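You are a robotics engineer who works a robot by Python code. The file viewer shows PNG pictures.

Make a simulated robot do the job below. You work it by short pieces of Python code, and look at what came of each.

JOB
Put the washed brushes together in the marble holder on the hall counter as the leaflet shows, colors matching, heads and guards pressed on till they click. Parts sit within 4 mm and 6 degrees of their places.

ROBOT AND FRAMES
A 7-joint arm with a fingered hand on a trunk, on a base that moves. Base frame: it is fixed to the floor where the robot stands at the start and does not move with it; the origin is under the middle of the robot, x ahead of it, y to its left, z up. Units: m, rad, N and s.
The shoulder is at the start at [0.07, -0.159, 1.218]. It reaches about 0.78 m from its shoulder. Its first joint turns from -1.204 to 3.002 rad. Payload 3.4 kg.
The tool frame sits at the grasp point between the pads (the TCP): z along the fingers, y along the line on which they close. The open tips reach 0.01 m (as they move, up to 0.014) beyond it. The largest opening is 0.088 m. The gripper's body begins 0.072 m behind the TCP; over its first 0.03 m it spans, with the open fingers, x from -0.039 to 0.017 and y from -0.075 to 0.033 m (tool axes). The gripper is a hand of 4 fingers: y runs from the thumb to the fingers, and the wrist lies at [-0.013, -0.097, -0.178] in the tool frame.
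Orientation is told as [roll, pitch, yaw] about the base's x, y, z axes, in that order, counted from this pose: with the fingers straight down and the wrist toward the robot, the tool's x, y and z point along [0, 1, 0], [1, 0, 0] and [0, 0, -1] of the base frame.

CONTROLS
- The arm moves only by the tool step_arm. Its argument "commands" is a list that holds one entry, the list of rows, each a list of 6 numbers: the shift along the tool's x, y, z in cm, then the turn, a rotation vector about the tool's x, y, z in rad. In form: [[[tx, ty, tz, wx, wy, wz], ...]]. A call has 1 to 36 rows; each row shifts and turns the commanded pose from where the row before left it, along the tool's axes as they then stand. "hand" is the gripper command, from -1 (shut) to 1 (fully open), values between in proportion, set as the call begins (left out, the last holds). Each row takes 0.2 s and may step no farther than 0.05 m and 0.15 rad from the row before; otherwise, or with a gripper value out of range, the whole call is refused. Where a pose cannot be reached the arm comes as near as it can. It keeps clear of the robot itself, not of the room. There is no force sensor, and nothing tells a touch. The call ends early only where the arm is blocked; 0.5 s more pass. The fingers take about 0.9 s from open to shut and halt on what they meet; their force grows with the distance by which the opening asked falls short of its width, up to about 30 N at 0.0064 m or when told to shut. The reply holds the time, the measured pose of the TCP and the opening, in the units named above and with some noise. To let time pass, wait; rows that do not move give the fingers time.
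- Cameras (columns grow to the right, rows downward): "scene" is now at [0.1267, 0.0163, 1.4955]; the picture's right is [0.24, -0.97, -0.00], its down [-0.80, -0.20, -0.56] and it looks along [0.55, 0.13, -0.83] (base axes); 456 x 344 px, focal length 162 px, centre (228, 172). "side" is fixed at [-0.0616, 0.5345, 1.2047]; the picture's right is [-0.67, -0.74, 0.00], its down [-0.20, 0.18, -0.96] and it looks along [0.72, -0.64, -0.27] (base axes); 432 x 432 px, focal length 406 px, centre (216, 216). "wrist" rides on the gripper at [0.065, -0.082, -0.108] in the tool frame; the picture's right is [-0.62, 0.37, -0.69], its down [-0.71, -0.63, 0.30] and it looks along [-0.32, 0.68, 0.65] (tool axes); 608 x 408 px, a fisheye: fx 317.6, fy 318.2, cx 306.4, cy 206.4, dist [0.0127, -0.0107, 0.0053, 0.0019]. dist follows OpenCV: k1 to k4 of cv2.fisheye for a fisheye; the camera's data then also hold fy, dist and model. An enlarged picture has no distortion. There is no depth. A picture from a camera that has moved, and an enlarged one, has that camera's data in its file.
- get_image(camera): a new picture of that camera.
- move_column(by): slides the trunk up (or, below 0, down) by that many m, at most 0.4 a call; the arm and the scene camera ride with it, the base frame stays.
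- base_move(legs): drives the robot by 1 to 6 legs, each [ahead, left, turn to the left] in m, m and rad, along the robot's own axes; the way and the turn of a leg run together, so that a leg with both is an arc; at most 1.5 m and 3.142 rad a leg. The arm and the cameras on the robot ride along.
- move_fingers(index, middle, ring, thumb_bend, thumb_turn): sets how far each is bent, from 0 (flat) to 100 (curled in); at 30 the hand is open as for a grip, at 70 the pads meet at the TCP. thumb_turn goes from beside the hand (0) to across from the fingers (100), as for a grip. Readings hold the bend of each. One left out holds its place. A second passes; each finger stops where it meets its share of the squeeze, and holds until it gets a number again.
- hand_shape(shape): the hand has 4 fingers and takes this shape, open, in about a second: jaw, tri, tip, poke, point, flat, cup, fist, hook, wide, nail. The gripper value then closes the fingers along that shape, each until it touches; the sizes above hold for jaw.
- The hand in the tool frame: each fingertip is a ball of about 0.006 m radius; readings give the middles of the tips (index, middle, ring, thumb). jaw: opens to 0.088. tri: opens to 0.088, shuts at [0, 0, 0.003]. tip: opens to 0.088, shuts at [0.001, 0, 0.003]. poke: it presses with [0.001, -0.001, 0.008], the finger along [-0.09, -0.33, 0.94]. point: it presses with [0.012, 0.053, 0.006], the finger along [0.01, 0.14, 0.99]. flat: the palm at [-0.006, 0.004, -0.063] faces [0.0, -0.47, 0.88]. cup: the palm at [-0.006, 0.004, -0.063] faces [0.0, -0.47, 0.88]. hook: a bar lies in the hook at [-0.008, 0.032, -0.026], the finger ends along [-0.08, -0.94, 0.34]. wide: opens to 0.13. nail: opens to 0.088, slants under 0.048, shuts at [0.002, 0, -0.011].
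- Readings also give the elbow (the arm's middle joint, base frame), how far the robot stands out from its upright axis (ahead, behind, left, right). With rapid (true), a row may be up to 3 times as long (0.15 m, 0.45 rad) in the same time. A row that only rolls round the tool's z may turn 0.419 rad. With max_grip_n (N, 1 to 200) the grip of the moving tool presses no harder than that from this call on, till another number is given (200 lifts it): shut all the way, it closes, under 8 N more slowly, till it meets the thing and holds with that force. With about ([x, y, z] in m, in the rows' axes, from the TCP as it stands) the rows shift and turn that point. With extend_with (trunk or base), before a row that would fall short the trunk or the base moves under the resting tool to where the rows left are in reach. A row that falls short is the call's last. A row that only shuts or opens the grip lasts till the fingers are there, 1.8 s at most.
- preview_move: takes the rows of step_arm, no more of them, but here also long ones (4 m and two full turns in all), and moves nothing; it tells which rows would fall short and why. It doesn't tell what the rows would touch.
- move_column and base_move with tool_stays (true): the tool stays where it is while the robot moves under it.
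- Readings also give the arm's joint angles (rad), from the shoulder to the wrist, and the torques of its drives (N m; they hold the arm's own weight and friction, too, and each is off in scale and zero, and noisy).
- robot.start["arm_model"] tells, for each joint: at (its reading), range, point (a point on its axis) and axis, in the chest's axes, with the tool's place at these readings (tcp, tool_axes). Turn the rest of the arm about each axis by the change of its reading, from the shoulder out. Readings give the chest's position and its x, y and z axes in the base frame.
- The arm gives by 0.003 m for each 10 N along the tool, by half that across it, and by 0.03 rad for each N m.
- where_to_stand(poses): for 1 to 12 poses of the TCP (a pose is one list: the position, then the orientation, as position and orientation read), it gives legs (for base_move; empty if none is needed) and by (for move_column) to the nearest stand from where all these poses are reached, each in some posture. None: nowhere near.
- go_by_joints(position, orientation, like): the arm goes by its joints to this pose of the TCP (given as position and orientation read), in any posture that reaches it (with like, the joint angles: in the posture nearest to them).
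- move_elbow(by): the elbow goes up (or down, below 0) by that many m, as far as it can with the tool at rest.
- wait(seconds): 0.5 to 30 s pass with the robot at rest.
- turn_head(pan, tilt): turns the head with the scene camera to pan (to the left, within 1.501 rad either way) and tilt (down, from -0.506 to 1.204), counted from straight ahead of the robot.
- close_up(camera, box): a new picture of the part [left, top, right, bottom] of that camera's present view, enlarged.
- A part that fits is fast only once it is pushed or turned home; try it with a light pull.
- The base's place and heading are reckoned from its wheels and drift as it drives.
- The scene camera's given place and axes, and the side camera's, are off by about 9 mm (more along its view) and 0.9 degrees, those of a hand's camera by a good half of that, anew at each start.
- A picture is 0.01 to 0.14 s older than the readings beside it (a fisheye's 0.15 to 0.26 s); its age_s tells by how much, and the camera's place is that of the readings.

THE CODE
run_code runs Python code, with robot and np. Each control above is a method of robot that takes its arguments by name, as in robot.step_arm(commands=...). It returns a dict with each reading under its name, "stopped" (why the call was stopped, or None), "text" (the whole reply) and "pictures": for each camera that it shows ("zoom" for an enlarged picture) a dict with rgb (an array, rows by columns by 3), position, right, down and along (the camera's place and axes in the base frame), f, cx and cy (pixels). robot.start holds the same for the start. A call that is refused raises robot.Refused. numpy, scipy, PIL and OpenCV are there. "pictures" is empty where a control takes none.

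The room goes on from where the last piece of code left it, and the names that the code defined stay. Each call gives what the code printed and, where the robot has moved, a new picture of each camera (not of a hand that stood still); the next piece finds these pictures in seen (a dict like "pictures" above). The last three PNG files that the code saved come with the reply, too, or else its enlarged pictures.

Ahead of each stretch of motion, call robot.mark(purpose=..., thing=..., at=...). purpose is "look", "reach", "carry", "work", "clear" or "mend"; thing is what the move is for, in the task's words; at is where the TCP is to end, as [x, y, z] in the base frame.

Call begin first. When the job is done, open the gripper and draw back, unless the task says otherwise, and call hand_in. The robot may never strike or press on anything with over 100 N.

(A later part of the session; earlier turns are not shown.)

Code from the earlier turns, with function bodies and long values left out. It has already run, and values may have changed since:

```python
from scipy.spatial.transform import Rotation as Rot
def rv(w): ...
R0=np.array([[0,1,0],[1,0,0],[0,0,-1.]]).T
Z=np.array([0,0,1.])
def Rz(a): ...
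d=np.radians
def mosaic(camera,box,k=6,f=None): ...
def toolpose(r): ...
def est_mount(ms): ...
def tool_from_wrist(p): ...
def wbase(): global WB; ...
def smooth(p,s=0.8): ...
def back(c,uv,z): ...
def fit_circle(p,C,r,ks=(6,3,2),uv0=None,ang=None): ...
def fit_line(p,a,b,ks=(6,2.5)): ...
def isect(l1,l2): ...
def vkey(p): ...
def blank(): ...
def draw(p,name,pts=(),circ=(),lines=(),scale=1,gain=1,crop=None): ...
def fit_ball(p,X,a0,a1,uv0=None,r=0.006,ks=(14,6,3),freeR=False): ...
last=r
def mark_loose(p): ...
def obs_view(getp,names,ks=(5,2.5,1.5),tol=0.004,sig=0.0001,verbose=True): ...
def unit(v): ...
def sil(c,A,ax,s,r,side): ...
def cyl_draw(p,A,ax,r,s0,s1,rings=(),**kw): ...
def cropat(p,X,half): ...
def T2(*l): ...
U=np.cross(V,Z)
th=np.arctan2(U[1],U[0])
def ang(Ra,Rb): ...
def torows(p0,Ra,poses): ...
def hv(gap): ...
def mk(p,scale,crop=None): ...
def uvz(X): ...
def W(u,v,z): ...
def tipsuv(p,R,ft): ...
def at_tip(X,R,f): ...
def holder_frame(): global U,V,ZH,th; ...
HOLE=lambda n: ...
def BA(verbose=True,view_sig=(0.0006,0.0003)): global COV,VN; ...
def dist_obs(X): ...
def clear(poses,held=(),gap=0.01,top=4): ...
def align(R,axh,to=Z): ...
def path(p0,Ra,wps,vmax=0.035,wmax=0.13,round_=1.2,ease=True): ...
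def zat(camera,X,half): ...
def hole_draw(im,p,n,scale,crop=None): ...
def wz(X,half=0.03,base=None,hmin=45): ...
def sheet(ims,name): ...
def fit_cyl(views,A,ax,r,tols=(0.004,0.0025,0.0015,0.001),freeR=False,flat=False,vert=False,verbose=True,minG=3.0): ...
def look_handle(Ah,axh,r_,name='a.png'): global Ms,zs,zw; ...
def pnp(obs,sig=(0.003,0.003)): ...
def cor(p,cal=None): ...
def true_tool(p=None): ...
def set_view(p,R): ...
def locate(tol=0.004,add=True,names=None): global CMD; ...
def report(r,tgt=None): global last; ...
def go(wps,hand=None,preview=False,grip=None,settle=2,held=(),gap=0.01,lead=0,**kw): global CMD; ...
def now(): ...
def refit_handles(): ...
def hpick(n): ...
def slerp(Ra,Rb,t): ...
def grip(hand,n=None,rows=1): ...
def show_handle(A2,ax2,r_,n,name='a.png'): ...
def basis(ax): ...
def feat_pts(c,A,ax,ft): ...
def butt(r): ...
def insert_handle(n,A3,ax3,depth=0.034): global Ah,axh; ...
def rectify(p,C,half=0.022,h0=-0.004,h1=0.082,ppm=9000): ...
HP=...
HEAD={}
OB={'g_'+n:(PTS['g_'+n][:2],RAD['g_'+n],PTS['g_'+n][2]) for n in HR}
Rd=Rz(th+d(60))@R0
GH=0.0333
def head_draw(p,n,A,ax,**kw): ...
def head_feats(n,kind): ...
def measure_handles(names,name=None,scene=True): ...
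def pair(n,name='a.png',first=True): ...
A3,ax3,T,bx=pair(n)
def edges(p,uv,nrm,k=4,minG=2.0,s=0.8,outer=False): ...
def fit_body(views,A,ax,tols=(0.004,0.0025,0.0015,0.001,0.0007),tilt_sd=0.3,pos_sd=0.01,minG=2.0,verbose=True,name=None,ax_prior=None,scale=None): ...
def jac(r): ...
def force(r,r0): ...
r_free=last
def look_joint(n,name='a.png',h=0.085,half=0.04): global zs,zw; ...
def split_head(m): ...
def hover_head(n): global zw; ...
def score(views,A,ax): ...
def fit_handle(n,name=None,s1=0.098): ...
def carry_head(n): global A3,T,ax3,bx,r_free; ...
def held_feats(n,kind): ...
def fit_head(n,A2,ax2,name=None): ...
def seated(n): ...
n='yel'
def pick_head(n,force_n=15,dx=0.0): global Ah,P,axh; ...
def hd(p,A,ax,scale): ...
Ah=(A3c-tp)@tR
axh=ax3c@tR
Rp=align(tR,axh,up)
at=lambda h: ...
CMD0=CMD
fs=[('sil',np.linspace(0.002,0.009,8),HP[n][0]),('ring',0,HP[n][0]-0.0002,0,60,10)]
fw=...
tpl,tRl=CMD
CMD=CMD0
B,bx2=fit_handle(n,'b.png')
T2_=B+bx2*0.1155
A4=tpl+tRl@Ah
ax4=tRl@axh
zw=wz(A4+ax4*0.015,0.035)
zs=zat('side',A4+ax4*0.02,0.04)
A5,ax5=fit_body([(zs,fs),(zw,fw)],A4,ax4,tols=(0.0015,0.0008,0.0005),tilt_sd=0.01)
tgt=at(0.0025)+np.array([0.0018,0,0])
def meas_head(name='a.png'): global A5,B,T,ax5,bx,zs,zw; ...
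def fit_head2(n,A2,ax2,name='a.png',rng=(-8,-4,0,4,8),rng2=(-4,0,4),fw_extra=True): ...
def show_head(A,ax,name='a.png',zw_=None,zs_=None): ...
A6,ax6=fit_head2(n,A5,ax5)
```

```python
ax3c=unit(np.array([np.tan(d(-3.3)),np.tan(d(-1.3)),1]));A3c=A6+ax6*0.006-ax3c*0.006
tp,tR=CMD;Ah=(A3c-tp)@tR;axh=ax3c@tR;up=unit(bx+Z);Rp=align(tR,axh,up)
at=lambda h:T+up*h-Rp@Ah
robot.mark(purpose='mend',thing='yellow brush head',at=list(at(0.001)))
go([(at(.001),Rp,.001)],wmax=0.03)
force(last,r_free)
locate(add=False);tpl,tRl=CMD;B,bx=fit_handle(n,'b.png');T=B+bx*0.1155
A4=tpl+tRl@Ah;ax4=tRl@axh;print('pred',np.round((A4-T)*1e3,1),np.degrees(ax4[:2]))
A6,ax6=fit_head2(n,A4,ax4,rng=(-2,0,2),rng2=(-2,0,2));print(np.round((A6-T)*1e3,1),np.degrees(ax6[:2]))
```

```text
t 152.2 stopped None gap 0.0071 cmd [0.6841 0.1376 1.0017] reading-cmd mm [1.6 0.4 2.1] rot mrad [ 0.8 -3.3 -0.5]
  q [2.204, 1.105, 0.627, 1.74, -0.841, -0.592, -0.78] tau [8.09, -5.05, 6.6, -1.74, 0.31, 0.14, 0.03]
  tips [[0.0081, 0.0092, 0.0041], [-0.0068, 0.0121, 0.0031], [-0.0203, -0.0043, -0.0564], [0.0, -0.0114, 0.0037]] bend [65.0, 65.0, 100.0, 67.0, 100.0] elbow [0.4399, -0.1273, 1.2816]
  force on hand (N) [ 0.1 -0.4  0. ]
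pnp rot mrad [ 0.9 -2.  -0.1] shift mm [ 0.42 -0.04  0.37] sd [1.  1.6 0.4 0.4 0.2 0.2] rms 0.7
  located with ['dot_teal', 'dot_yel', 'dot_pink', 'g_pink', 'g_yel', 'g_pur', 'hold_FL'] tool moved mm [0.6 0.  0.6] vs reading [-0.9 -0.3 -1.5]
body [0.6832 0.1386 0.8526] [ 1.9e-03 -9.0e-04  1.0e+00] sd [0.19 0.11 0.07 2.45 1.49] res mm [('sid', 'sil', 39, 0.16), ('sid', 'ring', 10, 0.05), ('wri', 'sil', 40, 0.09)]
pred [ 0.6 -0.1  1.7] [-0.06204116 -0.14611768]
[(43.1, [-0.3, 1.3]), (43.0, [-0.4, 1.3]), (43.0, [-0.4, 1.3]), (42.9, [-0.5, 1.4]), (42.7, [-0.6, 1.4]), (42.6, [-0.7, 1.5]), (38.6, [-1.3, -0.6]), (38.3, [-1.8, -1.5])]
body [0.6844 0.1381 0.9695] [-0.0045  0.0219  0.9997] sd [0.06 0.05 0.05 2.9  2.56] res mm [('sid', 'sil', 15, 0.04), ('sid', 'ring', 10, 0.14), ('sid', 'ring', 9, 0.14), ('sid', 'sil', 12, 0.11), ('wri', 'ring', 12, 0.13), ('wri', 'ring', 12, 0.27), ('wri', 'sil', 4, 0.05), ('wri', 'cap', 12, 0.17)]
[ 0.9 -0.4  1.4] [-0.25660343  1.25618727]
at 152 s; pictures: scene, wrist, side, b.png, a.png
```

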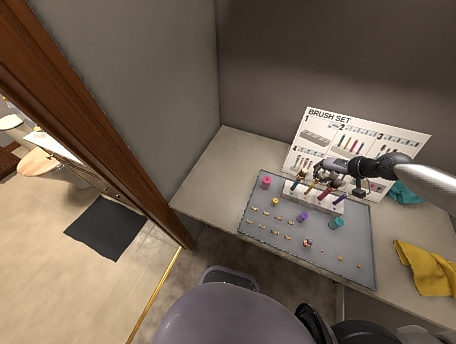

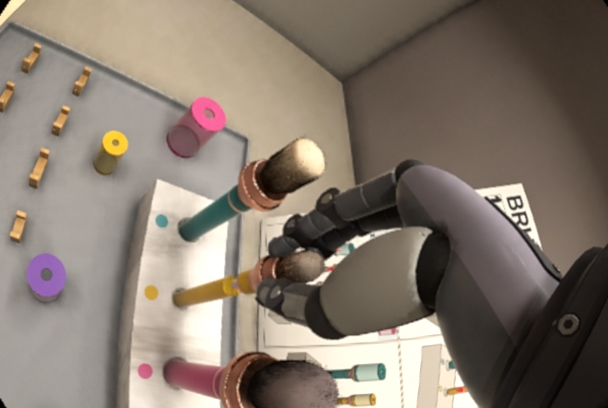

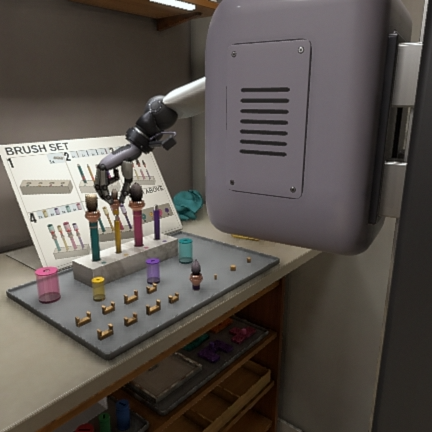

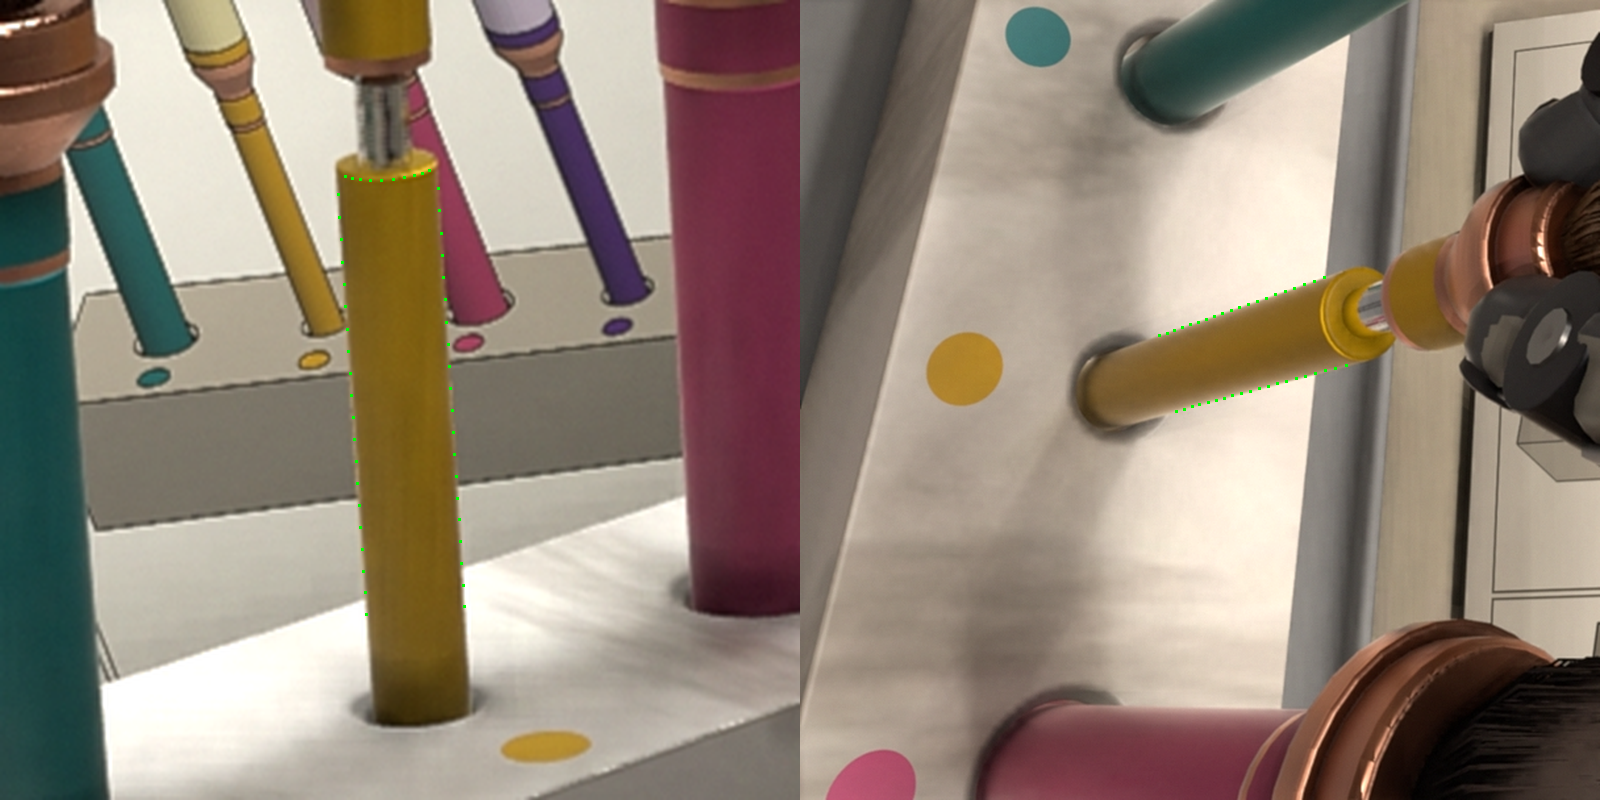

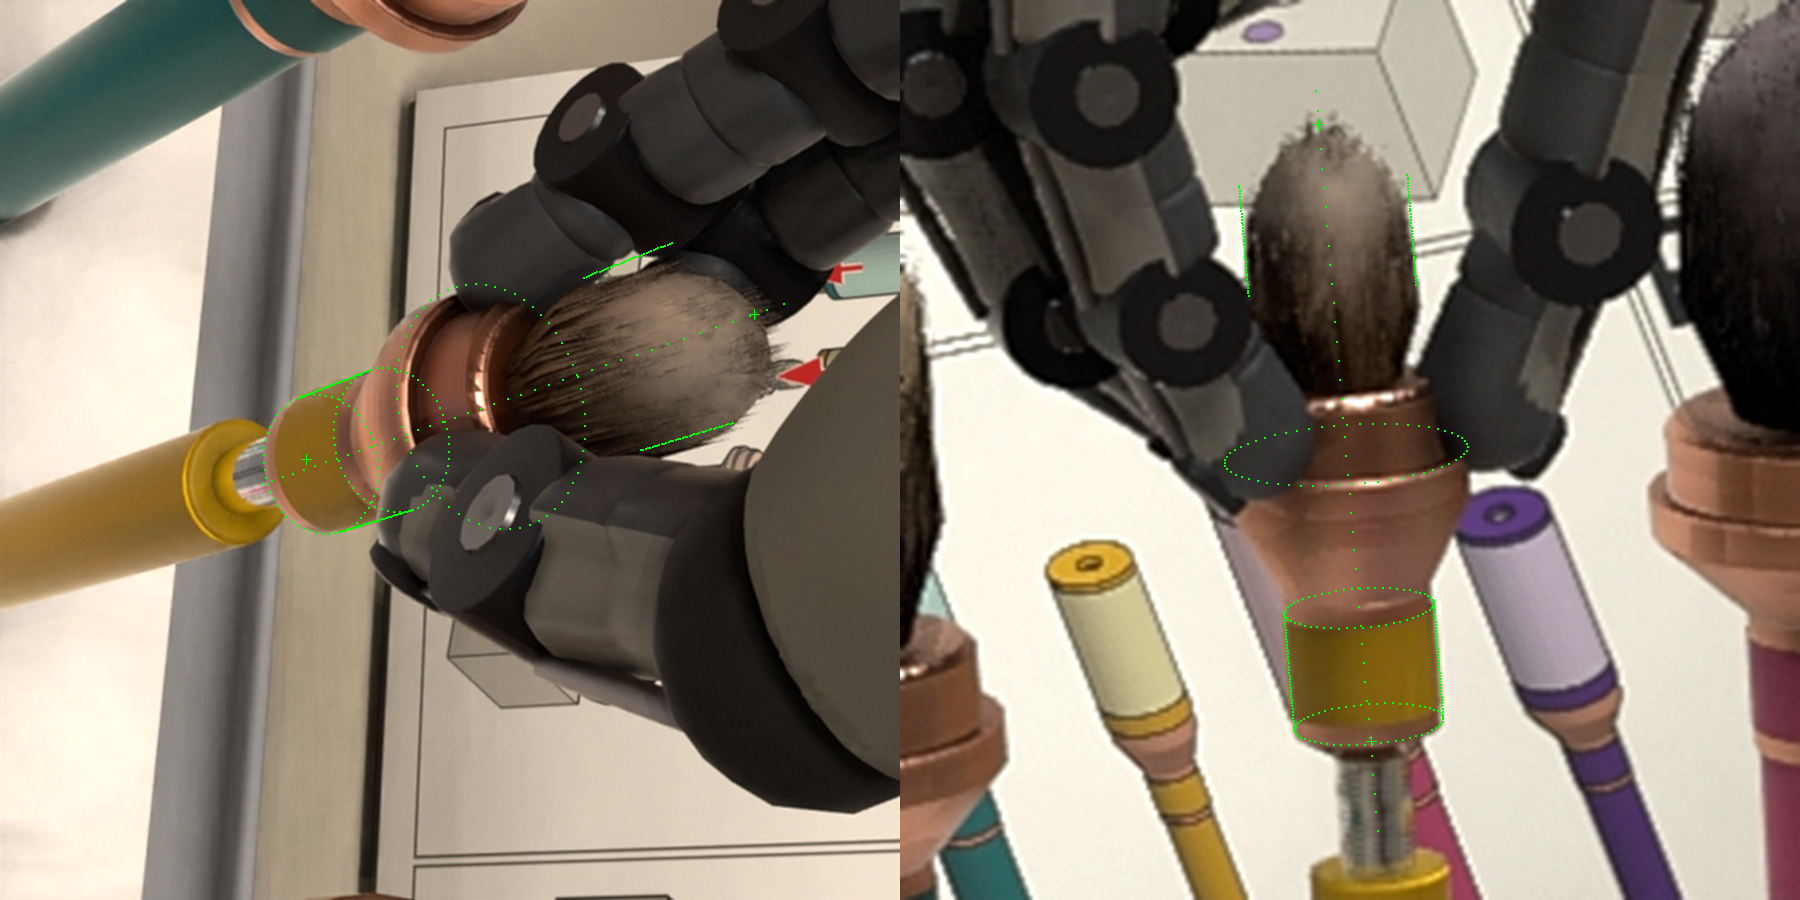

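```python
tp,tR=CMD
robot.mark(purpose='work',thing='yellow brush head',at=list(tp-Z*0.02))
sh=np.array([-0.0008,0.0003,0])
go([(tp+sh-Z*0.0005,tR,0.001),(tp+sh-Z*0.0055,tR,0.0015)],round_=0.3,ease=False)
force(last,r_free);look_joint(n)
```

```text
t 153.7 stopped None gap 0.0071 cmd [0.6839 0.1379 0.9968] reading-cmd mm [ 1.5 -0.6  2.2] rot mrad [-0.2 -0.3  0.1]
  q [2.19, 1.103, 0.628, 1.737, -0.838, -0.583, -0.789] tau [7.26, -4.72, 5.39, -1.26, 0.13, 0.03, 0.02]
  tips [[0.0081, 0.0092, 0.0041], [-0.0068, 0.0121, 0.0031], [-0.0203, -0.0043, -0.0564], [0.0, -0.0114, 0.0037]] bend [65.0, 65.0, 100.0, 67.0, 100.0] elbow [0.441, -0.1277, 1.2803]
  force on hand (N) [-0.3 -0.9  3.3]
at 154 s; pictures: scene, wrist, side, a.png
```

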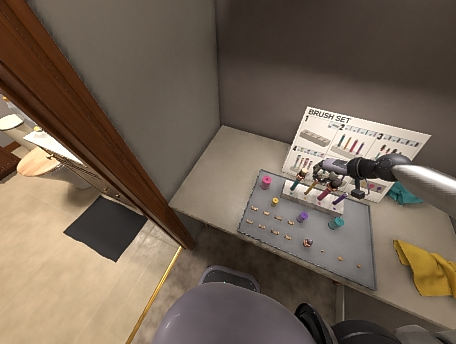

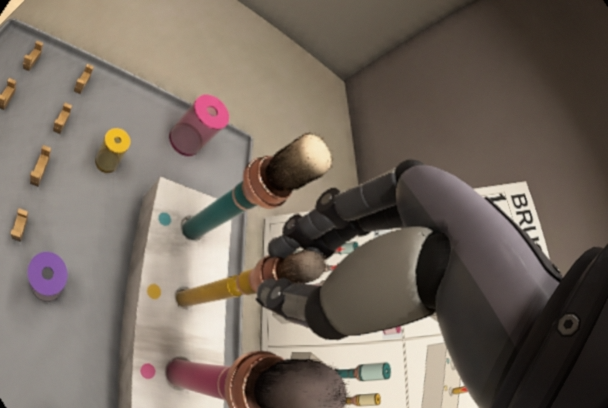

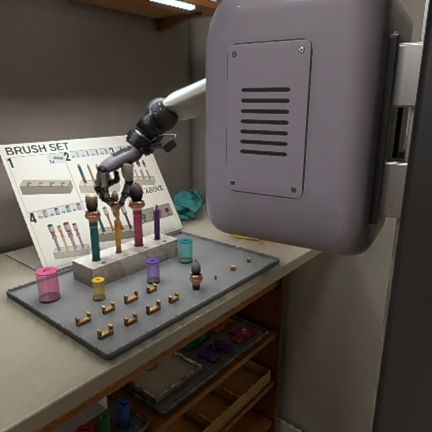

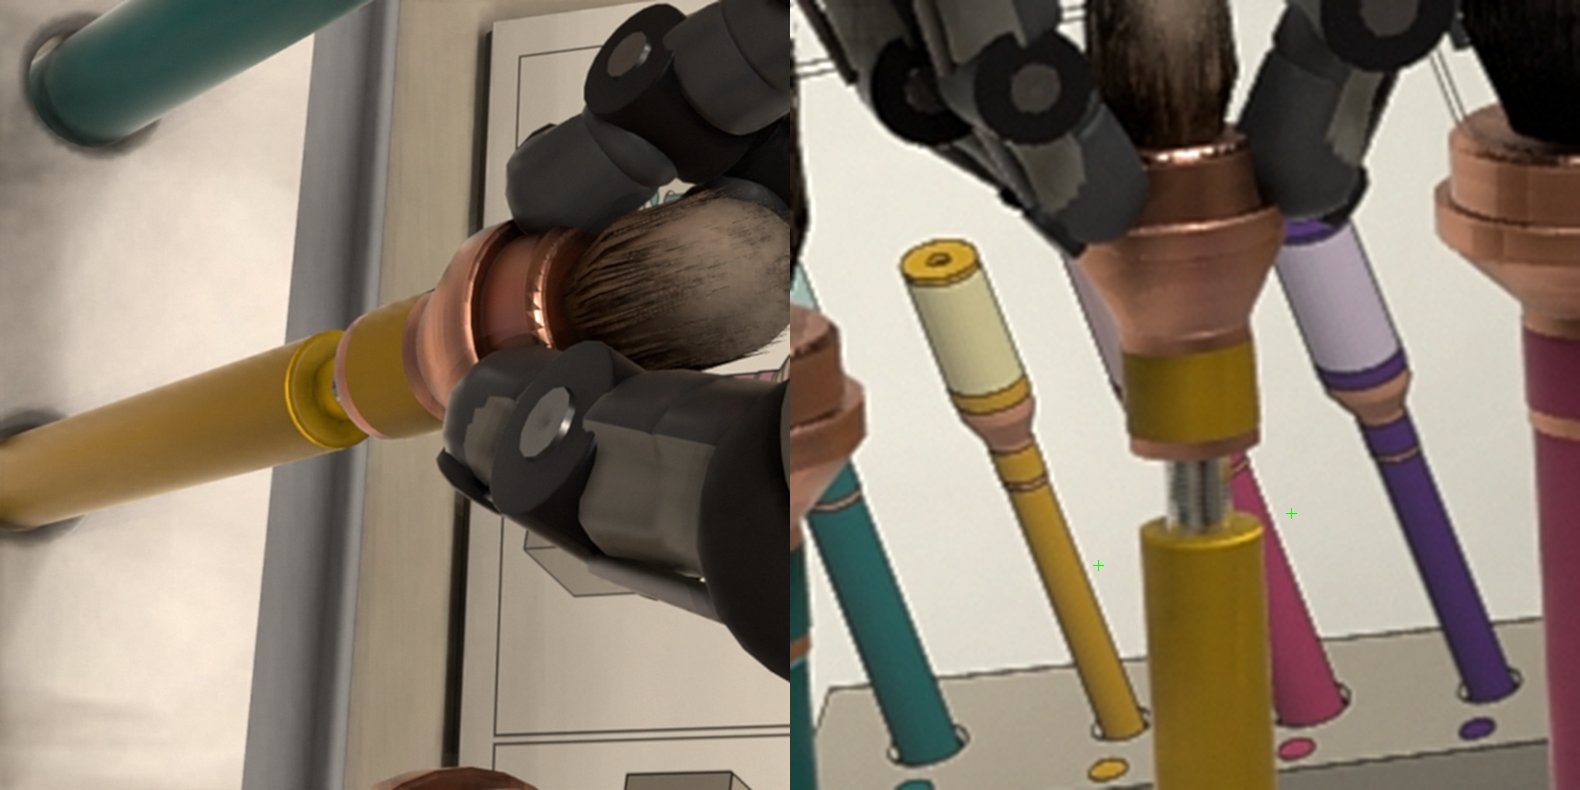

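```python
tp,tR=CMD;seat_p=tp-Z*0.0085
go([(tp-Z*0.014,tR,0.002)],vmax=0.002,ease=False)
force(last,r_free);look_joint(n)
```

```text
t 155.7 stopped None gap 0.0072 cmd [0.6839 0.1379 0.9828] reading-cmd mm [0.6 0.7 8.1] rot mrad [ 2.7 -5.2 -1.2]
  q [2.155, 1.098, 0.635, 1.726, -0.826, -0.553, -0.813] tau [2.63, -4.28, 1.72, -0.88, -0.3, -0.79, -0.1]
  tips [[0.0081, 0.0092, 0.0041], [-0.0068, 0.0121, 0.0031], [-0.0203, -0.0043, -0.0564], [0.0, -0.0114, 0.0037]] bend [66.0, 65.0, 100.0, 67.0, 100.0] elbow [0.4447, -0.1258, 1.2795]
  force on hand (N) [ 0.4 -0.1 12.5]
at 156 s; pictures: scene, wrist, side, a.png
```

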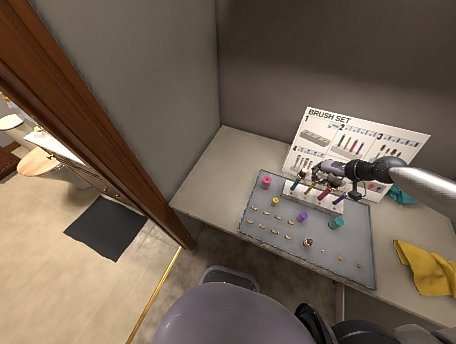

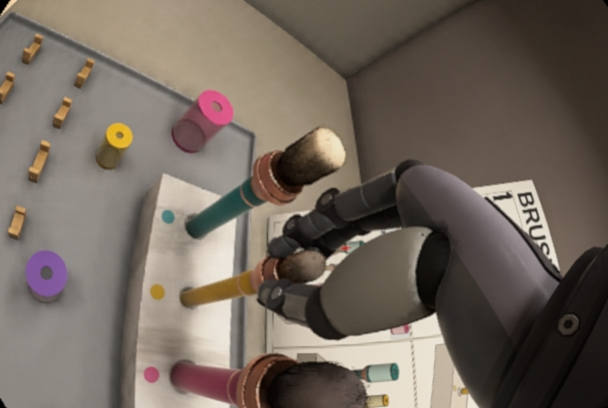

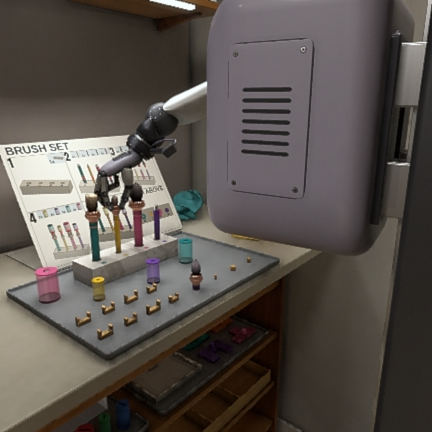

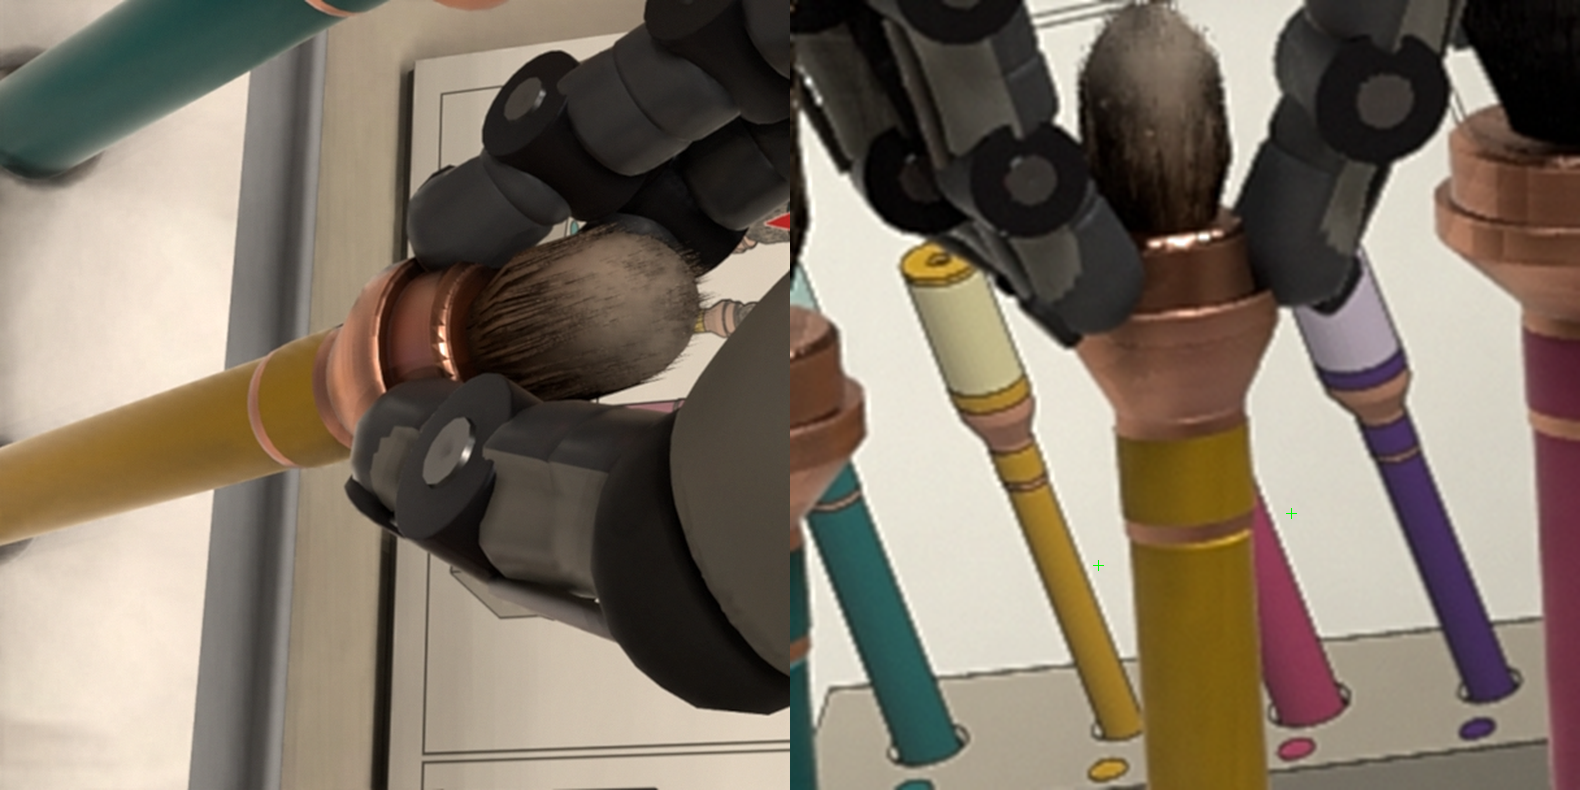

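```python
robot.mark(purpose='work',thing='yellow brush head',at=list(seat_p+Z*0.004))
go([(seat_p+Z*0.004,tR,0.004)])
force(last,r_free);look_joint(n)
tp=seat_p+Z*0.0005
seated('yel')
n2='pur';P=HEAD[n2]+Z*GH-Rd[:,1]*0.0003
wps=[(tp+Z*0.02,tR,0.01),(tp+Z*0.055,tR,0.03),(tp+Z*0.06-U*0.07,Rd),(P+Z*0.10,Rd),(P+Z*0.058,Rd,0.018)]
clear(path(tp,tR,wps),gap=0.028,top=8)
```

```text
t 156.9 stopped None gap 0.0074 cmd [0.6839 0.1379 0.9923] reading-cmd mm [ 0.6 -1.7  0.3] rot mrad [-2.9  2.4  1.5]
  q [2.175, 1.1, 0.627, 1.731, -0.831, -0.569, -0.803] tau [9.12, -4.83, 6.43, -1.57, 0.26, 0.23, 0.04]
  tips [[0.0081, 0.0092, 0.0041], [-0.0068, 0.0121, 0.0031], [-0.0203, -0.0043, -0.0564], [0.0006, -0.0125, 0.0032]] bend [65.0, 65.0, 100.0, 66.0, 100.0] elbow [0.4407, -0.1286, 1.2806]
  force on hand (N) [-0.2 -0.4 -0.3]
clearance: [(('t_tip', 's_yel'), 3, 0), (('i_tip', 's_yel'), 4, 0), (('m_tip', 's_yel'), 5, 0), (('t_tip', 'b_yel'), 6, 1), (('i_tip', 'b_yel'), 7, 0), (('t_bulge', 'b_pink'), 8, 0), (('m_tip', 'b_yel'), 8, 1), (('i_pip', 'b_teal'), 9, 0)]
at 157 s; pictures: scene, wrist, side, a.png
```

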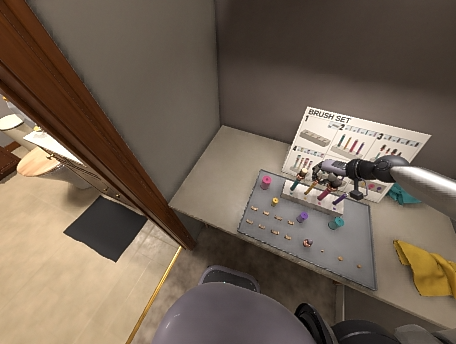

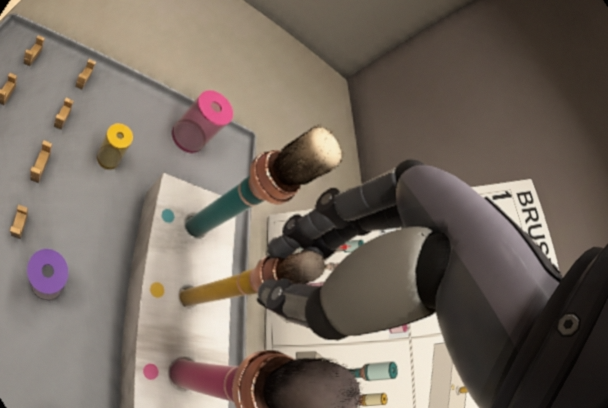

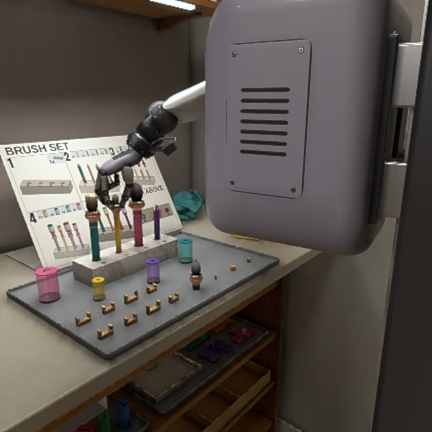

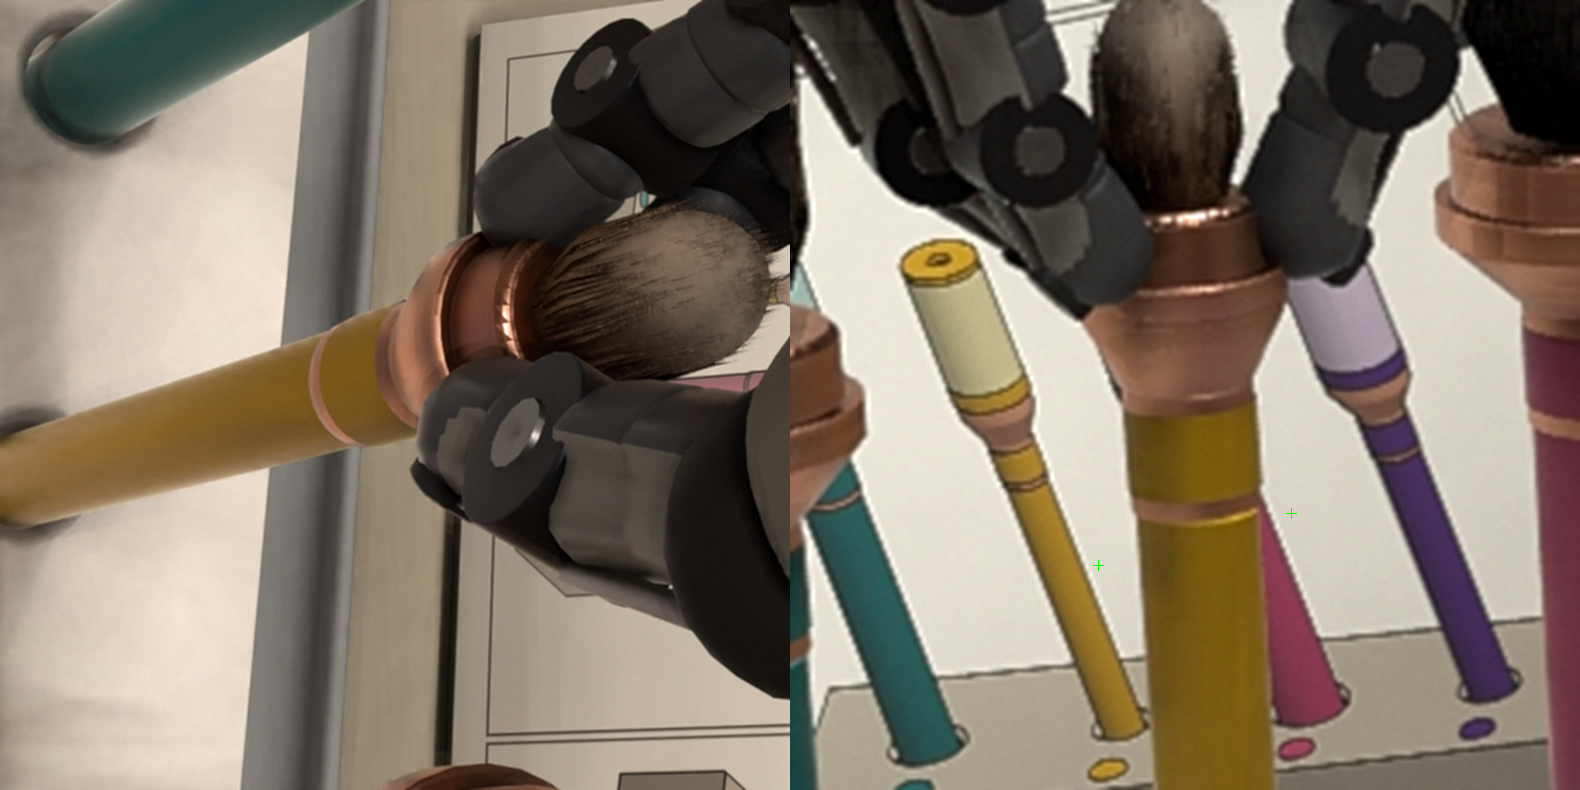

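```python
tp=CMD[0]-Z*0.0025
robot.mark(purpose='clear',thing='yellow brush head',at=list(tp+Z*0.055))
go([(tp,tR,0.002)],settle=0,ease=False)
grip(hv(0.029))
n='pur'
robot.mark(purpose='reach',thing='purple brush head',at=list(P))
go(wps)
locate();hover_head(n)
```

```text
t 157.8 stopped None gap 0.0078 cmd [0.6839 0.1379 0.9898] reading-cmd mm [-0.5 -0.3  1.2] rot mrad [ 0.   1.7 -0.4]
  q [2.173, 1.101, 0.623, 1.737, -0.833, -0.562, -0.803] tau [8.17, -3.91, 6.33, -1.35, 0.25, 0.25, -0.01]
  tips [[0.0081, 0.0092, 0.0041], [-0.0068, 0.0121, 0.0031], [-0.0203, -0.0043, -0.0564], [0.0006, -0.0125, 0.0032]] bend [65.0, 65.0, 100.0, 66.0, 100.0] elbow [0.4418, -0.1296, 1.2792]
t 159.1 stopped None gap 0.0311 cmd [0.6839 0.1379 0.9898] reading-cmd mm [-0.6 -0.6  1.1] rot mrad [-0.2  2.1 -0.3]
  q [2.173, 1.101, 0.623, 1.737, -0.833, -0.562, -0.803] tau [8.68, -4.42, 6.35, -1.4, 0.25, 0.22, 0.03]
  tips [[0.0071, 0.0211, 0.0033], [-0.0073, 0.021, 0.0032], [-0.0207, -0.0051, -0.0471], [-0.0004, -0.0217, 0.0025]] bend [56.0, 56.0, 96.0, 55.0, 100.0] elbow [0.4418, -0.1296, 1.2792]
t 163.2 stopped None gap 0.0311 cmd [0.5013 0.0722 0.9346] reading-cmd mm [2.3 0.4 2. ] rot mrad [ 1.1 -1.  -0.1]
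  q [2.349, 2.136, 0.574, 2.37, -1.728, -1.082, -0.555] tau [1.47, -5.89, 4.81, 1.78, 0.28, 0.36, 0.09]
  tips [[0.0071, 0.0211, 0.0033], [-0.0073, 0.021, 0.0032], [-0.0207, -0.0051, -0.0471], [-0.0004, -0.0217, 0.0025]] bend [56.0, 56.0, 95.0, 55.0, 100.0] elbow [0.2403, -0.191, 1.1039]
pnp rot mrad [ 1.1  0.7 -0.8] shift mm [ 0.14 -1.    0.03] sd [0.7 1.5 1.1 0.4 0.4 0.4] rms 0.33
  located with ['dot_pur', 'g_pink', 'g_yel'] tool moved mm [ 0.1 -1.   0. ] vs reading [-2.2 -1.4 -2. ]
body [0.5013 0.0726 0.8433] [3.e-04 0.e+00 1.e+00] sd [0.05 0.03 0.07 0.49 0.48] res mm [('sid', 'sil', 16, 0.04), ('sid', 'ring', 10, 0.1), ('sid', 'sil', 6, 0.08), ('sid', 'sil', 12, 0.18), ('wri', 'cap', 12, 0.35), ('wri', 'sil', 12, 0.18), ('wri', 'ring', 10, 0.24)]
head moved [-0.2  0.1  0. ]
at 163 s; pictures: scene, wrist, side, a.png
```

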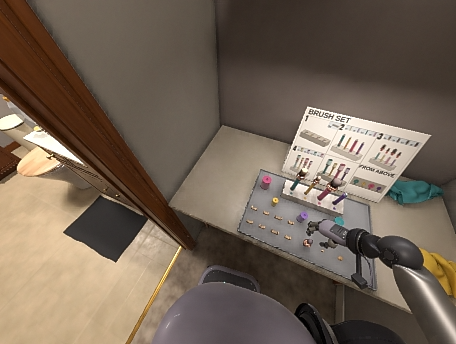

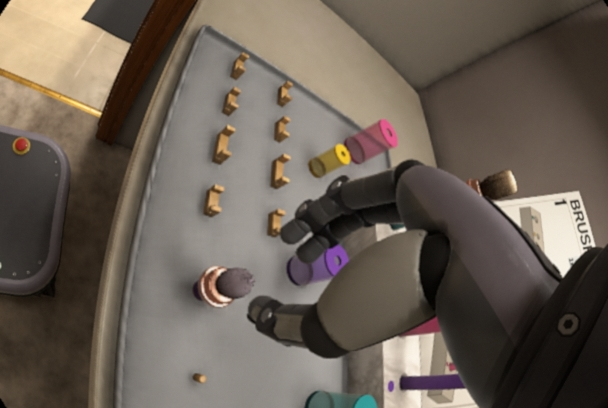

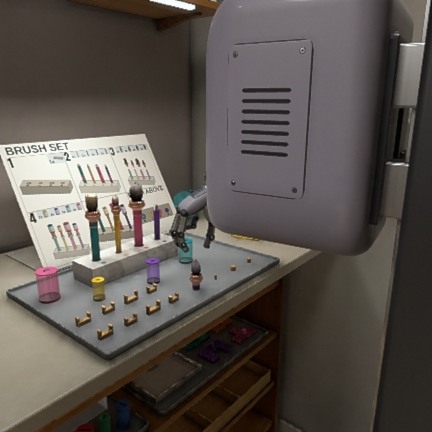

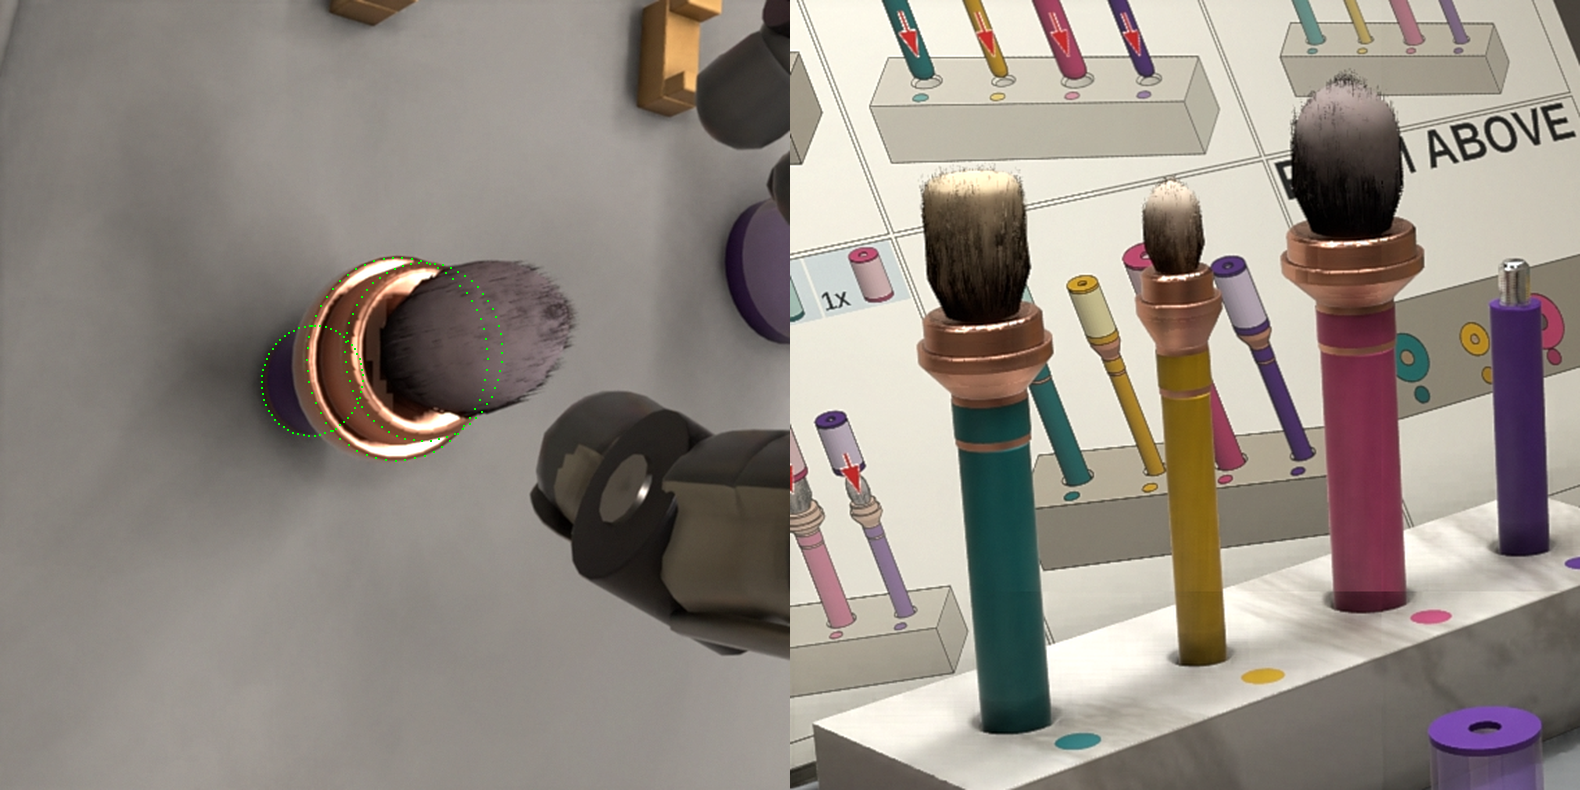

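```python
pick_head(n)
zw=wz(HEAD[n]+Z*0.03,0.035);zs=zat('side',HEAD[n]+Z*0.03,0.04)
sheet([head_draw(zw,n,HEAD[n],Z,gain=1.4,scale=1.3),head_draw(zs,n,HEAD[n],Z,gain=1.3,scale=790/zs['rgb'].shape[0])],'a.png')
OB.pop('h_'+n,None);OB.pop('hb_'+n,None)
tp,tR=CMD
for yaw in (60,50,40,30):
    Rp=Rz(th+d(yaw))@R0;H=HOLE(n);pre=H+Z*(0.0825+0.010)-Rp@Ah
    print(yaw);clear([(pre-Z*0.022,Rp),(pre,Rp)],gap=0.034)
    wps=[(tp+Z*0.014,tR,0.007),(tp+Z*0.10,tR,0.03),(pre+Z*0.025-U*0.05,Rp),(pre+Z*0.015,Rp,0.025),(pre,Rp,0.007),(pre-Z*0.03,Rp)]
    go(wps,preview=True)
```

```text
t 165.1 stopped None gap 0.0398 cmd [0.5011 0.0723 0.8846] reading-cmd mm [1.2 1.3 2. ] rot mrad [ 2.1  0.1 -1.3]
  q [2.367, 2.14, 0.403, 2.285, -1.806, -0.958, -0.618] tau [1.47, -5.94, 4.74, 2.27, 0.25, 0.29, 0.05]
  tips [[0.0075, 0.026, 0.0027], [-0.0071, 0.0262, 0.0039], [-0.0207, -0.0051, -0.0471], [0.0004, -0.0261, 0.0018]] bend [52.0, 52.0, 95.0, 50.0, 100.0] elbow [0.239, -0.1889, 1.0961]
pnp rot mrad [ 2.1  0.5 -0.8] shift mm [ 0.39 -0.16  0.85] sd [0.6 1.4 1.1 0.3 0.3 0.3] rms 0.25
  located with ['dot_pur', 'g_pink', 'g_yel'] tool moved mm [0.4 0.  0.9] vs reading [-0.8 -1.3 -1.1]
t 166.2 stopped None gap 0.0398 cmd [0.5011 0.0723 0.8766] reading-cmd mm [-0.2  0.6  0.9] rot mrad [ 1.6 -0.3 -2.6]
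  q [2.372, 2.136, 0.368, 2.265, -1.819, -0.93, -0.63] tau [1.5, -6.0, 4.77, 2.4, 0.21, 0.35, 0.08]
  tips [[0.0075, 0.026, 0.0027], [-0.0071, 0.0262, 0.0039], [-0.0207, -0.0051, -0.0471], [0.0004, -0.0261, 0.0018]] bend [52.0, 52.0, 95.0, 50.0, 100.0] elbow [0.2433, -0.1854, 1.0961]
t 167.9 stopped None gap 0.0194 cmd [0.5011 0.0723 0.8766] reading-cmd mm [-0.2  1.1  1. ] rot mrad [ 2.4 -0.7 -2.4]
  q [2.372, 2.136, 0.368, 2.265, -1.819, -0.93, -0.63] tau [0.41, -4.99, 4.65, 2.26, 0.2, 0.04, 0.02]
  tips [[0.007, 0.0134, 0.0028], [-0.0069, 0.014, 0.0026], [-0.021, -0.0062, -0.0495], [-0.0006, -0.016, 0.0021]] bend [63.0, 63.0, 97.0, 60.0, 100.0] elbow [0.2433, -0.1854, 1.0961]
pnp rot mrad [ 1.5  1.  -0.5] shift mm [ 0.43  0.13 -0.88] sd [0.5 1.3 1.1 0.3 0.3 0.3] rms 0.11
  located with ['dot_pur', 'g_pink', 'g_yel'] tool moved mm [ 0.3  0.2 -0.9] vs reading [ 0.5 -0.9 -1.9]
in hand [ 0.0002 -0.0001  0.0324]
60
clearance: [(('i_pip', 'b_pink'), 4, 0), (('i_dip', 's_pink'), 5, 0), (('i_dip', 'b_pink'), 7, 0), (('i_tip', 's_pink'), 9, 0)]
clearance: [(('t_tip', 's_pur'), 4, 16), (('i_tip', 's_pur'), 5, 16), (('m_tip', 's_pur'), 5, 16), (('i_pip', 'b_pink'), 8, 15)]
19 every row is in reach
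50
clearance: [(('i_pip', 'b_pink'), 8, 0), (('i_dip', 's_pink'), 8, 0), (('i_dip', 'b_pink'), 10, 0), (('i_tip', 's_pink'), 11, 0)]
clearance: [(('t_tip', 's_pur'), 4, 16), (('i_tip', 's_pur'), 5, 16), (('m_tip', 's_pur'), 5, 16), (('i_pip', 'b_pink'), 11, 16)]
19 every row is in reach
40
clearance: [(('i_dip', 's_pink'), 12, 0), (('i_pip', 'b_pink'), 13, 0), (('i_tip', 's_pink'), 14, 0), (('i_dip', 'b_pink'), 15, 0)]
clearance: [(('t_tip', 's_pur'), 4, 16), (('i_tip', 's_pur'), 5, 16), (('m_tip', 's_pur'), 5, 16), (('i_pip', 'b_pink'), 14, 15)]
19 every row is in reach
30
clearance: [(('i_dip', 's_pink'), 17, 0), (('t_tip', 's_pur'), 17, 0), (('i_tip', 's_pink'), 18, 0), (('i_pip', 'b_pink'), 18, 0)]
clearance: [(('t_tip', 's_pur'), 4, 16), (('i_tip', 's_pur'), 5, 16), (('m_tip', 's_pur'), 5, 16), (('i_dip', 's_pur'), 16, 16)]
19 every row is in reach
at 168 s; pictures: scene, wrist, side, a.png
```

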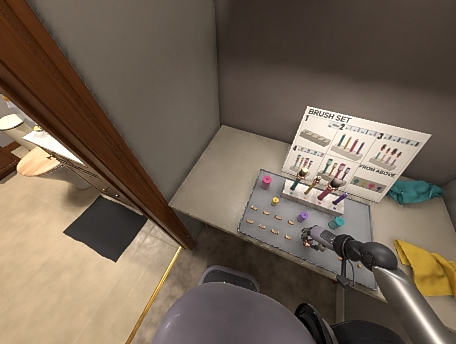

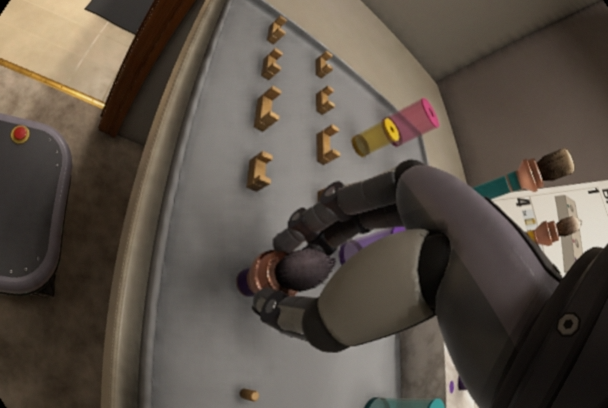

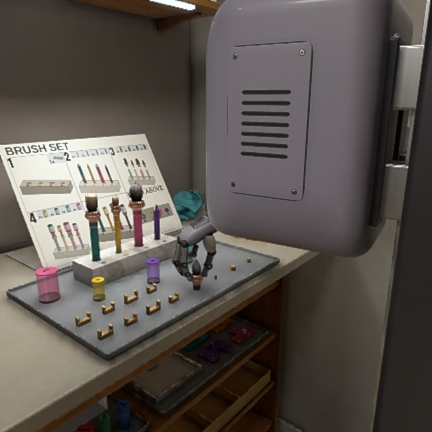

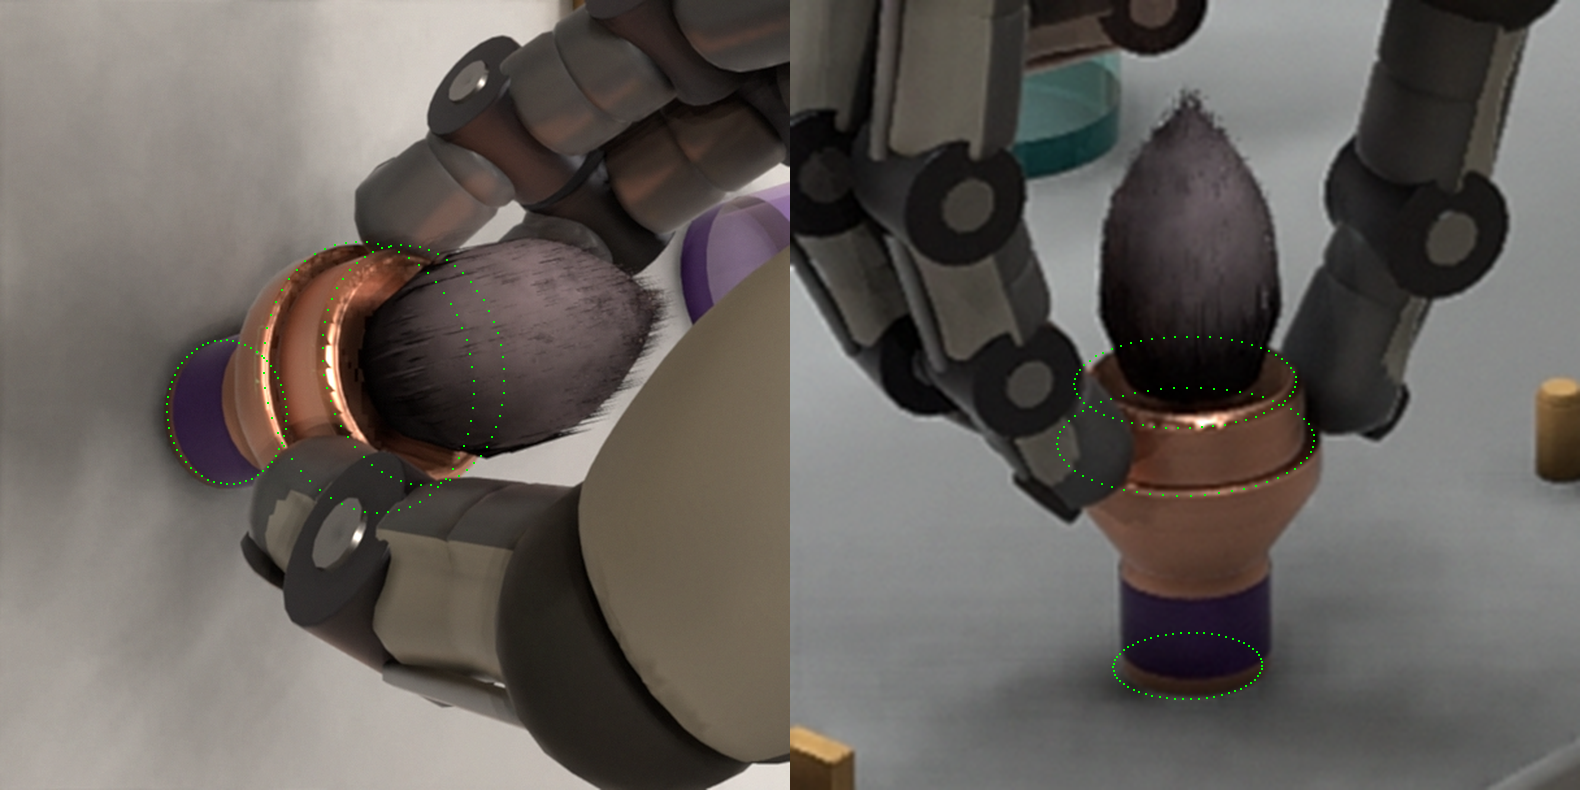

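```python
R40=Rz(th+d(40))@R0
Rp=align(R40,axh);H=HOLE(n);pre=H+Z*(0.0825+0.007)-Rp@Ah
held=[(Ah+axh*0.008,HP[n][0]),(Ah+axh*0.024,HP[n][1])];tp,tR=CMD
wps=[(tp+Z*0.014,tR,0.007),(tp+Z*0.10,tR,0.03),(pre+Z*0.025-U*0.05,Rp),(pre+Z*0.015,Rp,0.025),(pre,Rp,0.005)]
clear(path(tp,tR,wps)[3:],held,gap=0.018)
robot.mark(purpose='carry',thing='purple brush head',at=list(pre-Z*0.02))
go(wps);locate();r_free=last
tp,tR=CMD;B,bx=fit_handle(n,'b.png');T=B+bx*0.1155
A6,ax6=fit_head2(n,tp+tR@Ah,tR@axh,rng=(-6,-3,0,3,6),rng2=(-3,0,3))
print('pin top - hole',np.round((T-H)*1e3,1),'head foot - pin top',np.round((A6-T)*1e3,1),'head tilt',np.round(np.degrees(ax6[:2]),1),'handle tilt',np.round(np.degrees(bx[:2]),1))
```

```text
clearance: [(('held0', 's_pur'), 7, 13), (('i_pip', 'b_pink'), 14, 13), (('i_dip', 'b_pink'), 16, 9), (('held1', 's_pur'), 18, 13)]
t 172.5 stopped None gap 0.0165 cmd [0.7001 0.0277 1.0073] reading-cmd mm [0.5 1.6 1.9] rot mrad [-5.3 -2.8  4.4]
  q [2.426, 1.367, 0.504, 1.73, -1.194, -0.721, -0.435] tau [7.15, -6.79, 6.62, -0.69, 0.11, 0.23, 0.08]
  tips [[0.0072, 0.0131, 0.0026], [-0.0072, 0.0131, 0.004], [-0.0223, -0.0035, -0.0554], [-0.0006, -0.016, 0.0021]] bend [64.0, 63.0, 100.0, 61.0, 100.0] elbow [0.3862, -0.1766, 1.2538]
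pnp rot mrad [-5.  -2.   3.3] shift mm [ 0.37  1.53 -0.16] sd [0.6 1.1 0.2 0.3 0.1 0.1] rms 0.68
  located with ['dot_teal', 'dot_yel', 'dot_pink', 'dot_pur', 'g_pink', 'g_yel', 'g_pur', 'g_teal', 'hold_FL', 'hold_BR', 'hold_FR'] tool moved mm [ 0.5  1.3 -0. ] vs reading [ 0.1 -0.3 -2. ]
body [0.6999 0.0276 0.8526] [-2.e-04 -4.e-04  1.e+00] sd [0.25 0.11 0.1  3.29 1.69] res mm [('sid', 'sil', 39, 0.05), ('sid', 'ring', 7, 0.08), ('wri', 'sil', 40, 0.07)]
[(46.2, [3.9, 0.1]), (45.9, [10.6, -3.7]), (45.3, [3.5, 0.5]), (41.5, [8.6, -4.0]), (40.8, [8.8, -4.5]), (40.5, [8.6, -4.2]), (40.4, [8.6, -4.2]), (40.3, [8.6, -4.2])]
body [0.6967 0.0293 0.9755] [ 0.0827 -0.0015  0.9966] sd [0.06 0.05 0.06 2.96 2.61] res mm [('sid', 'sil', 16, 0.01), ('sid', 'ring', 10, 0.09), ('sid', 'ring', 8, 0.13), ('sid', 'sil', 11, 0.29), ('wri', 'ring', 12, 0.06), ('wri', 'ring', 5, 0.08), ('wri', 'sil', 4, 0.12), ('wri', 'cap', 14, 0.13)]
pin top - hole [-0.1 -0.3 82.7] head foot - pin top [-3.1  1.8  7.4] head tilt [ 4.7 -0.1] handle tilt [-0. -0.]
at 173 s; pictures: scene, wrist, side, b.png, a.png
```

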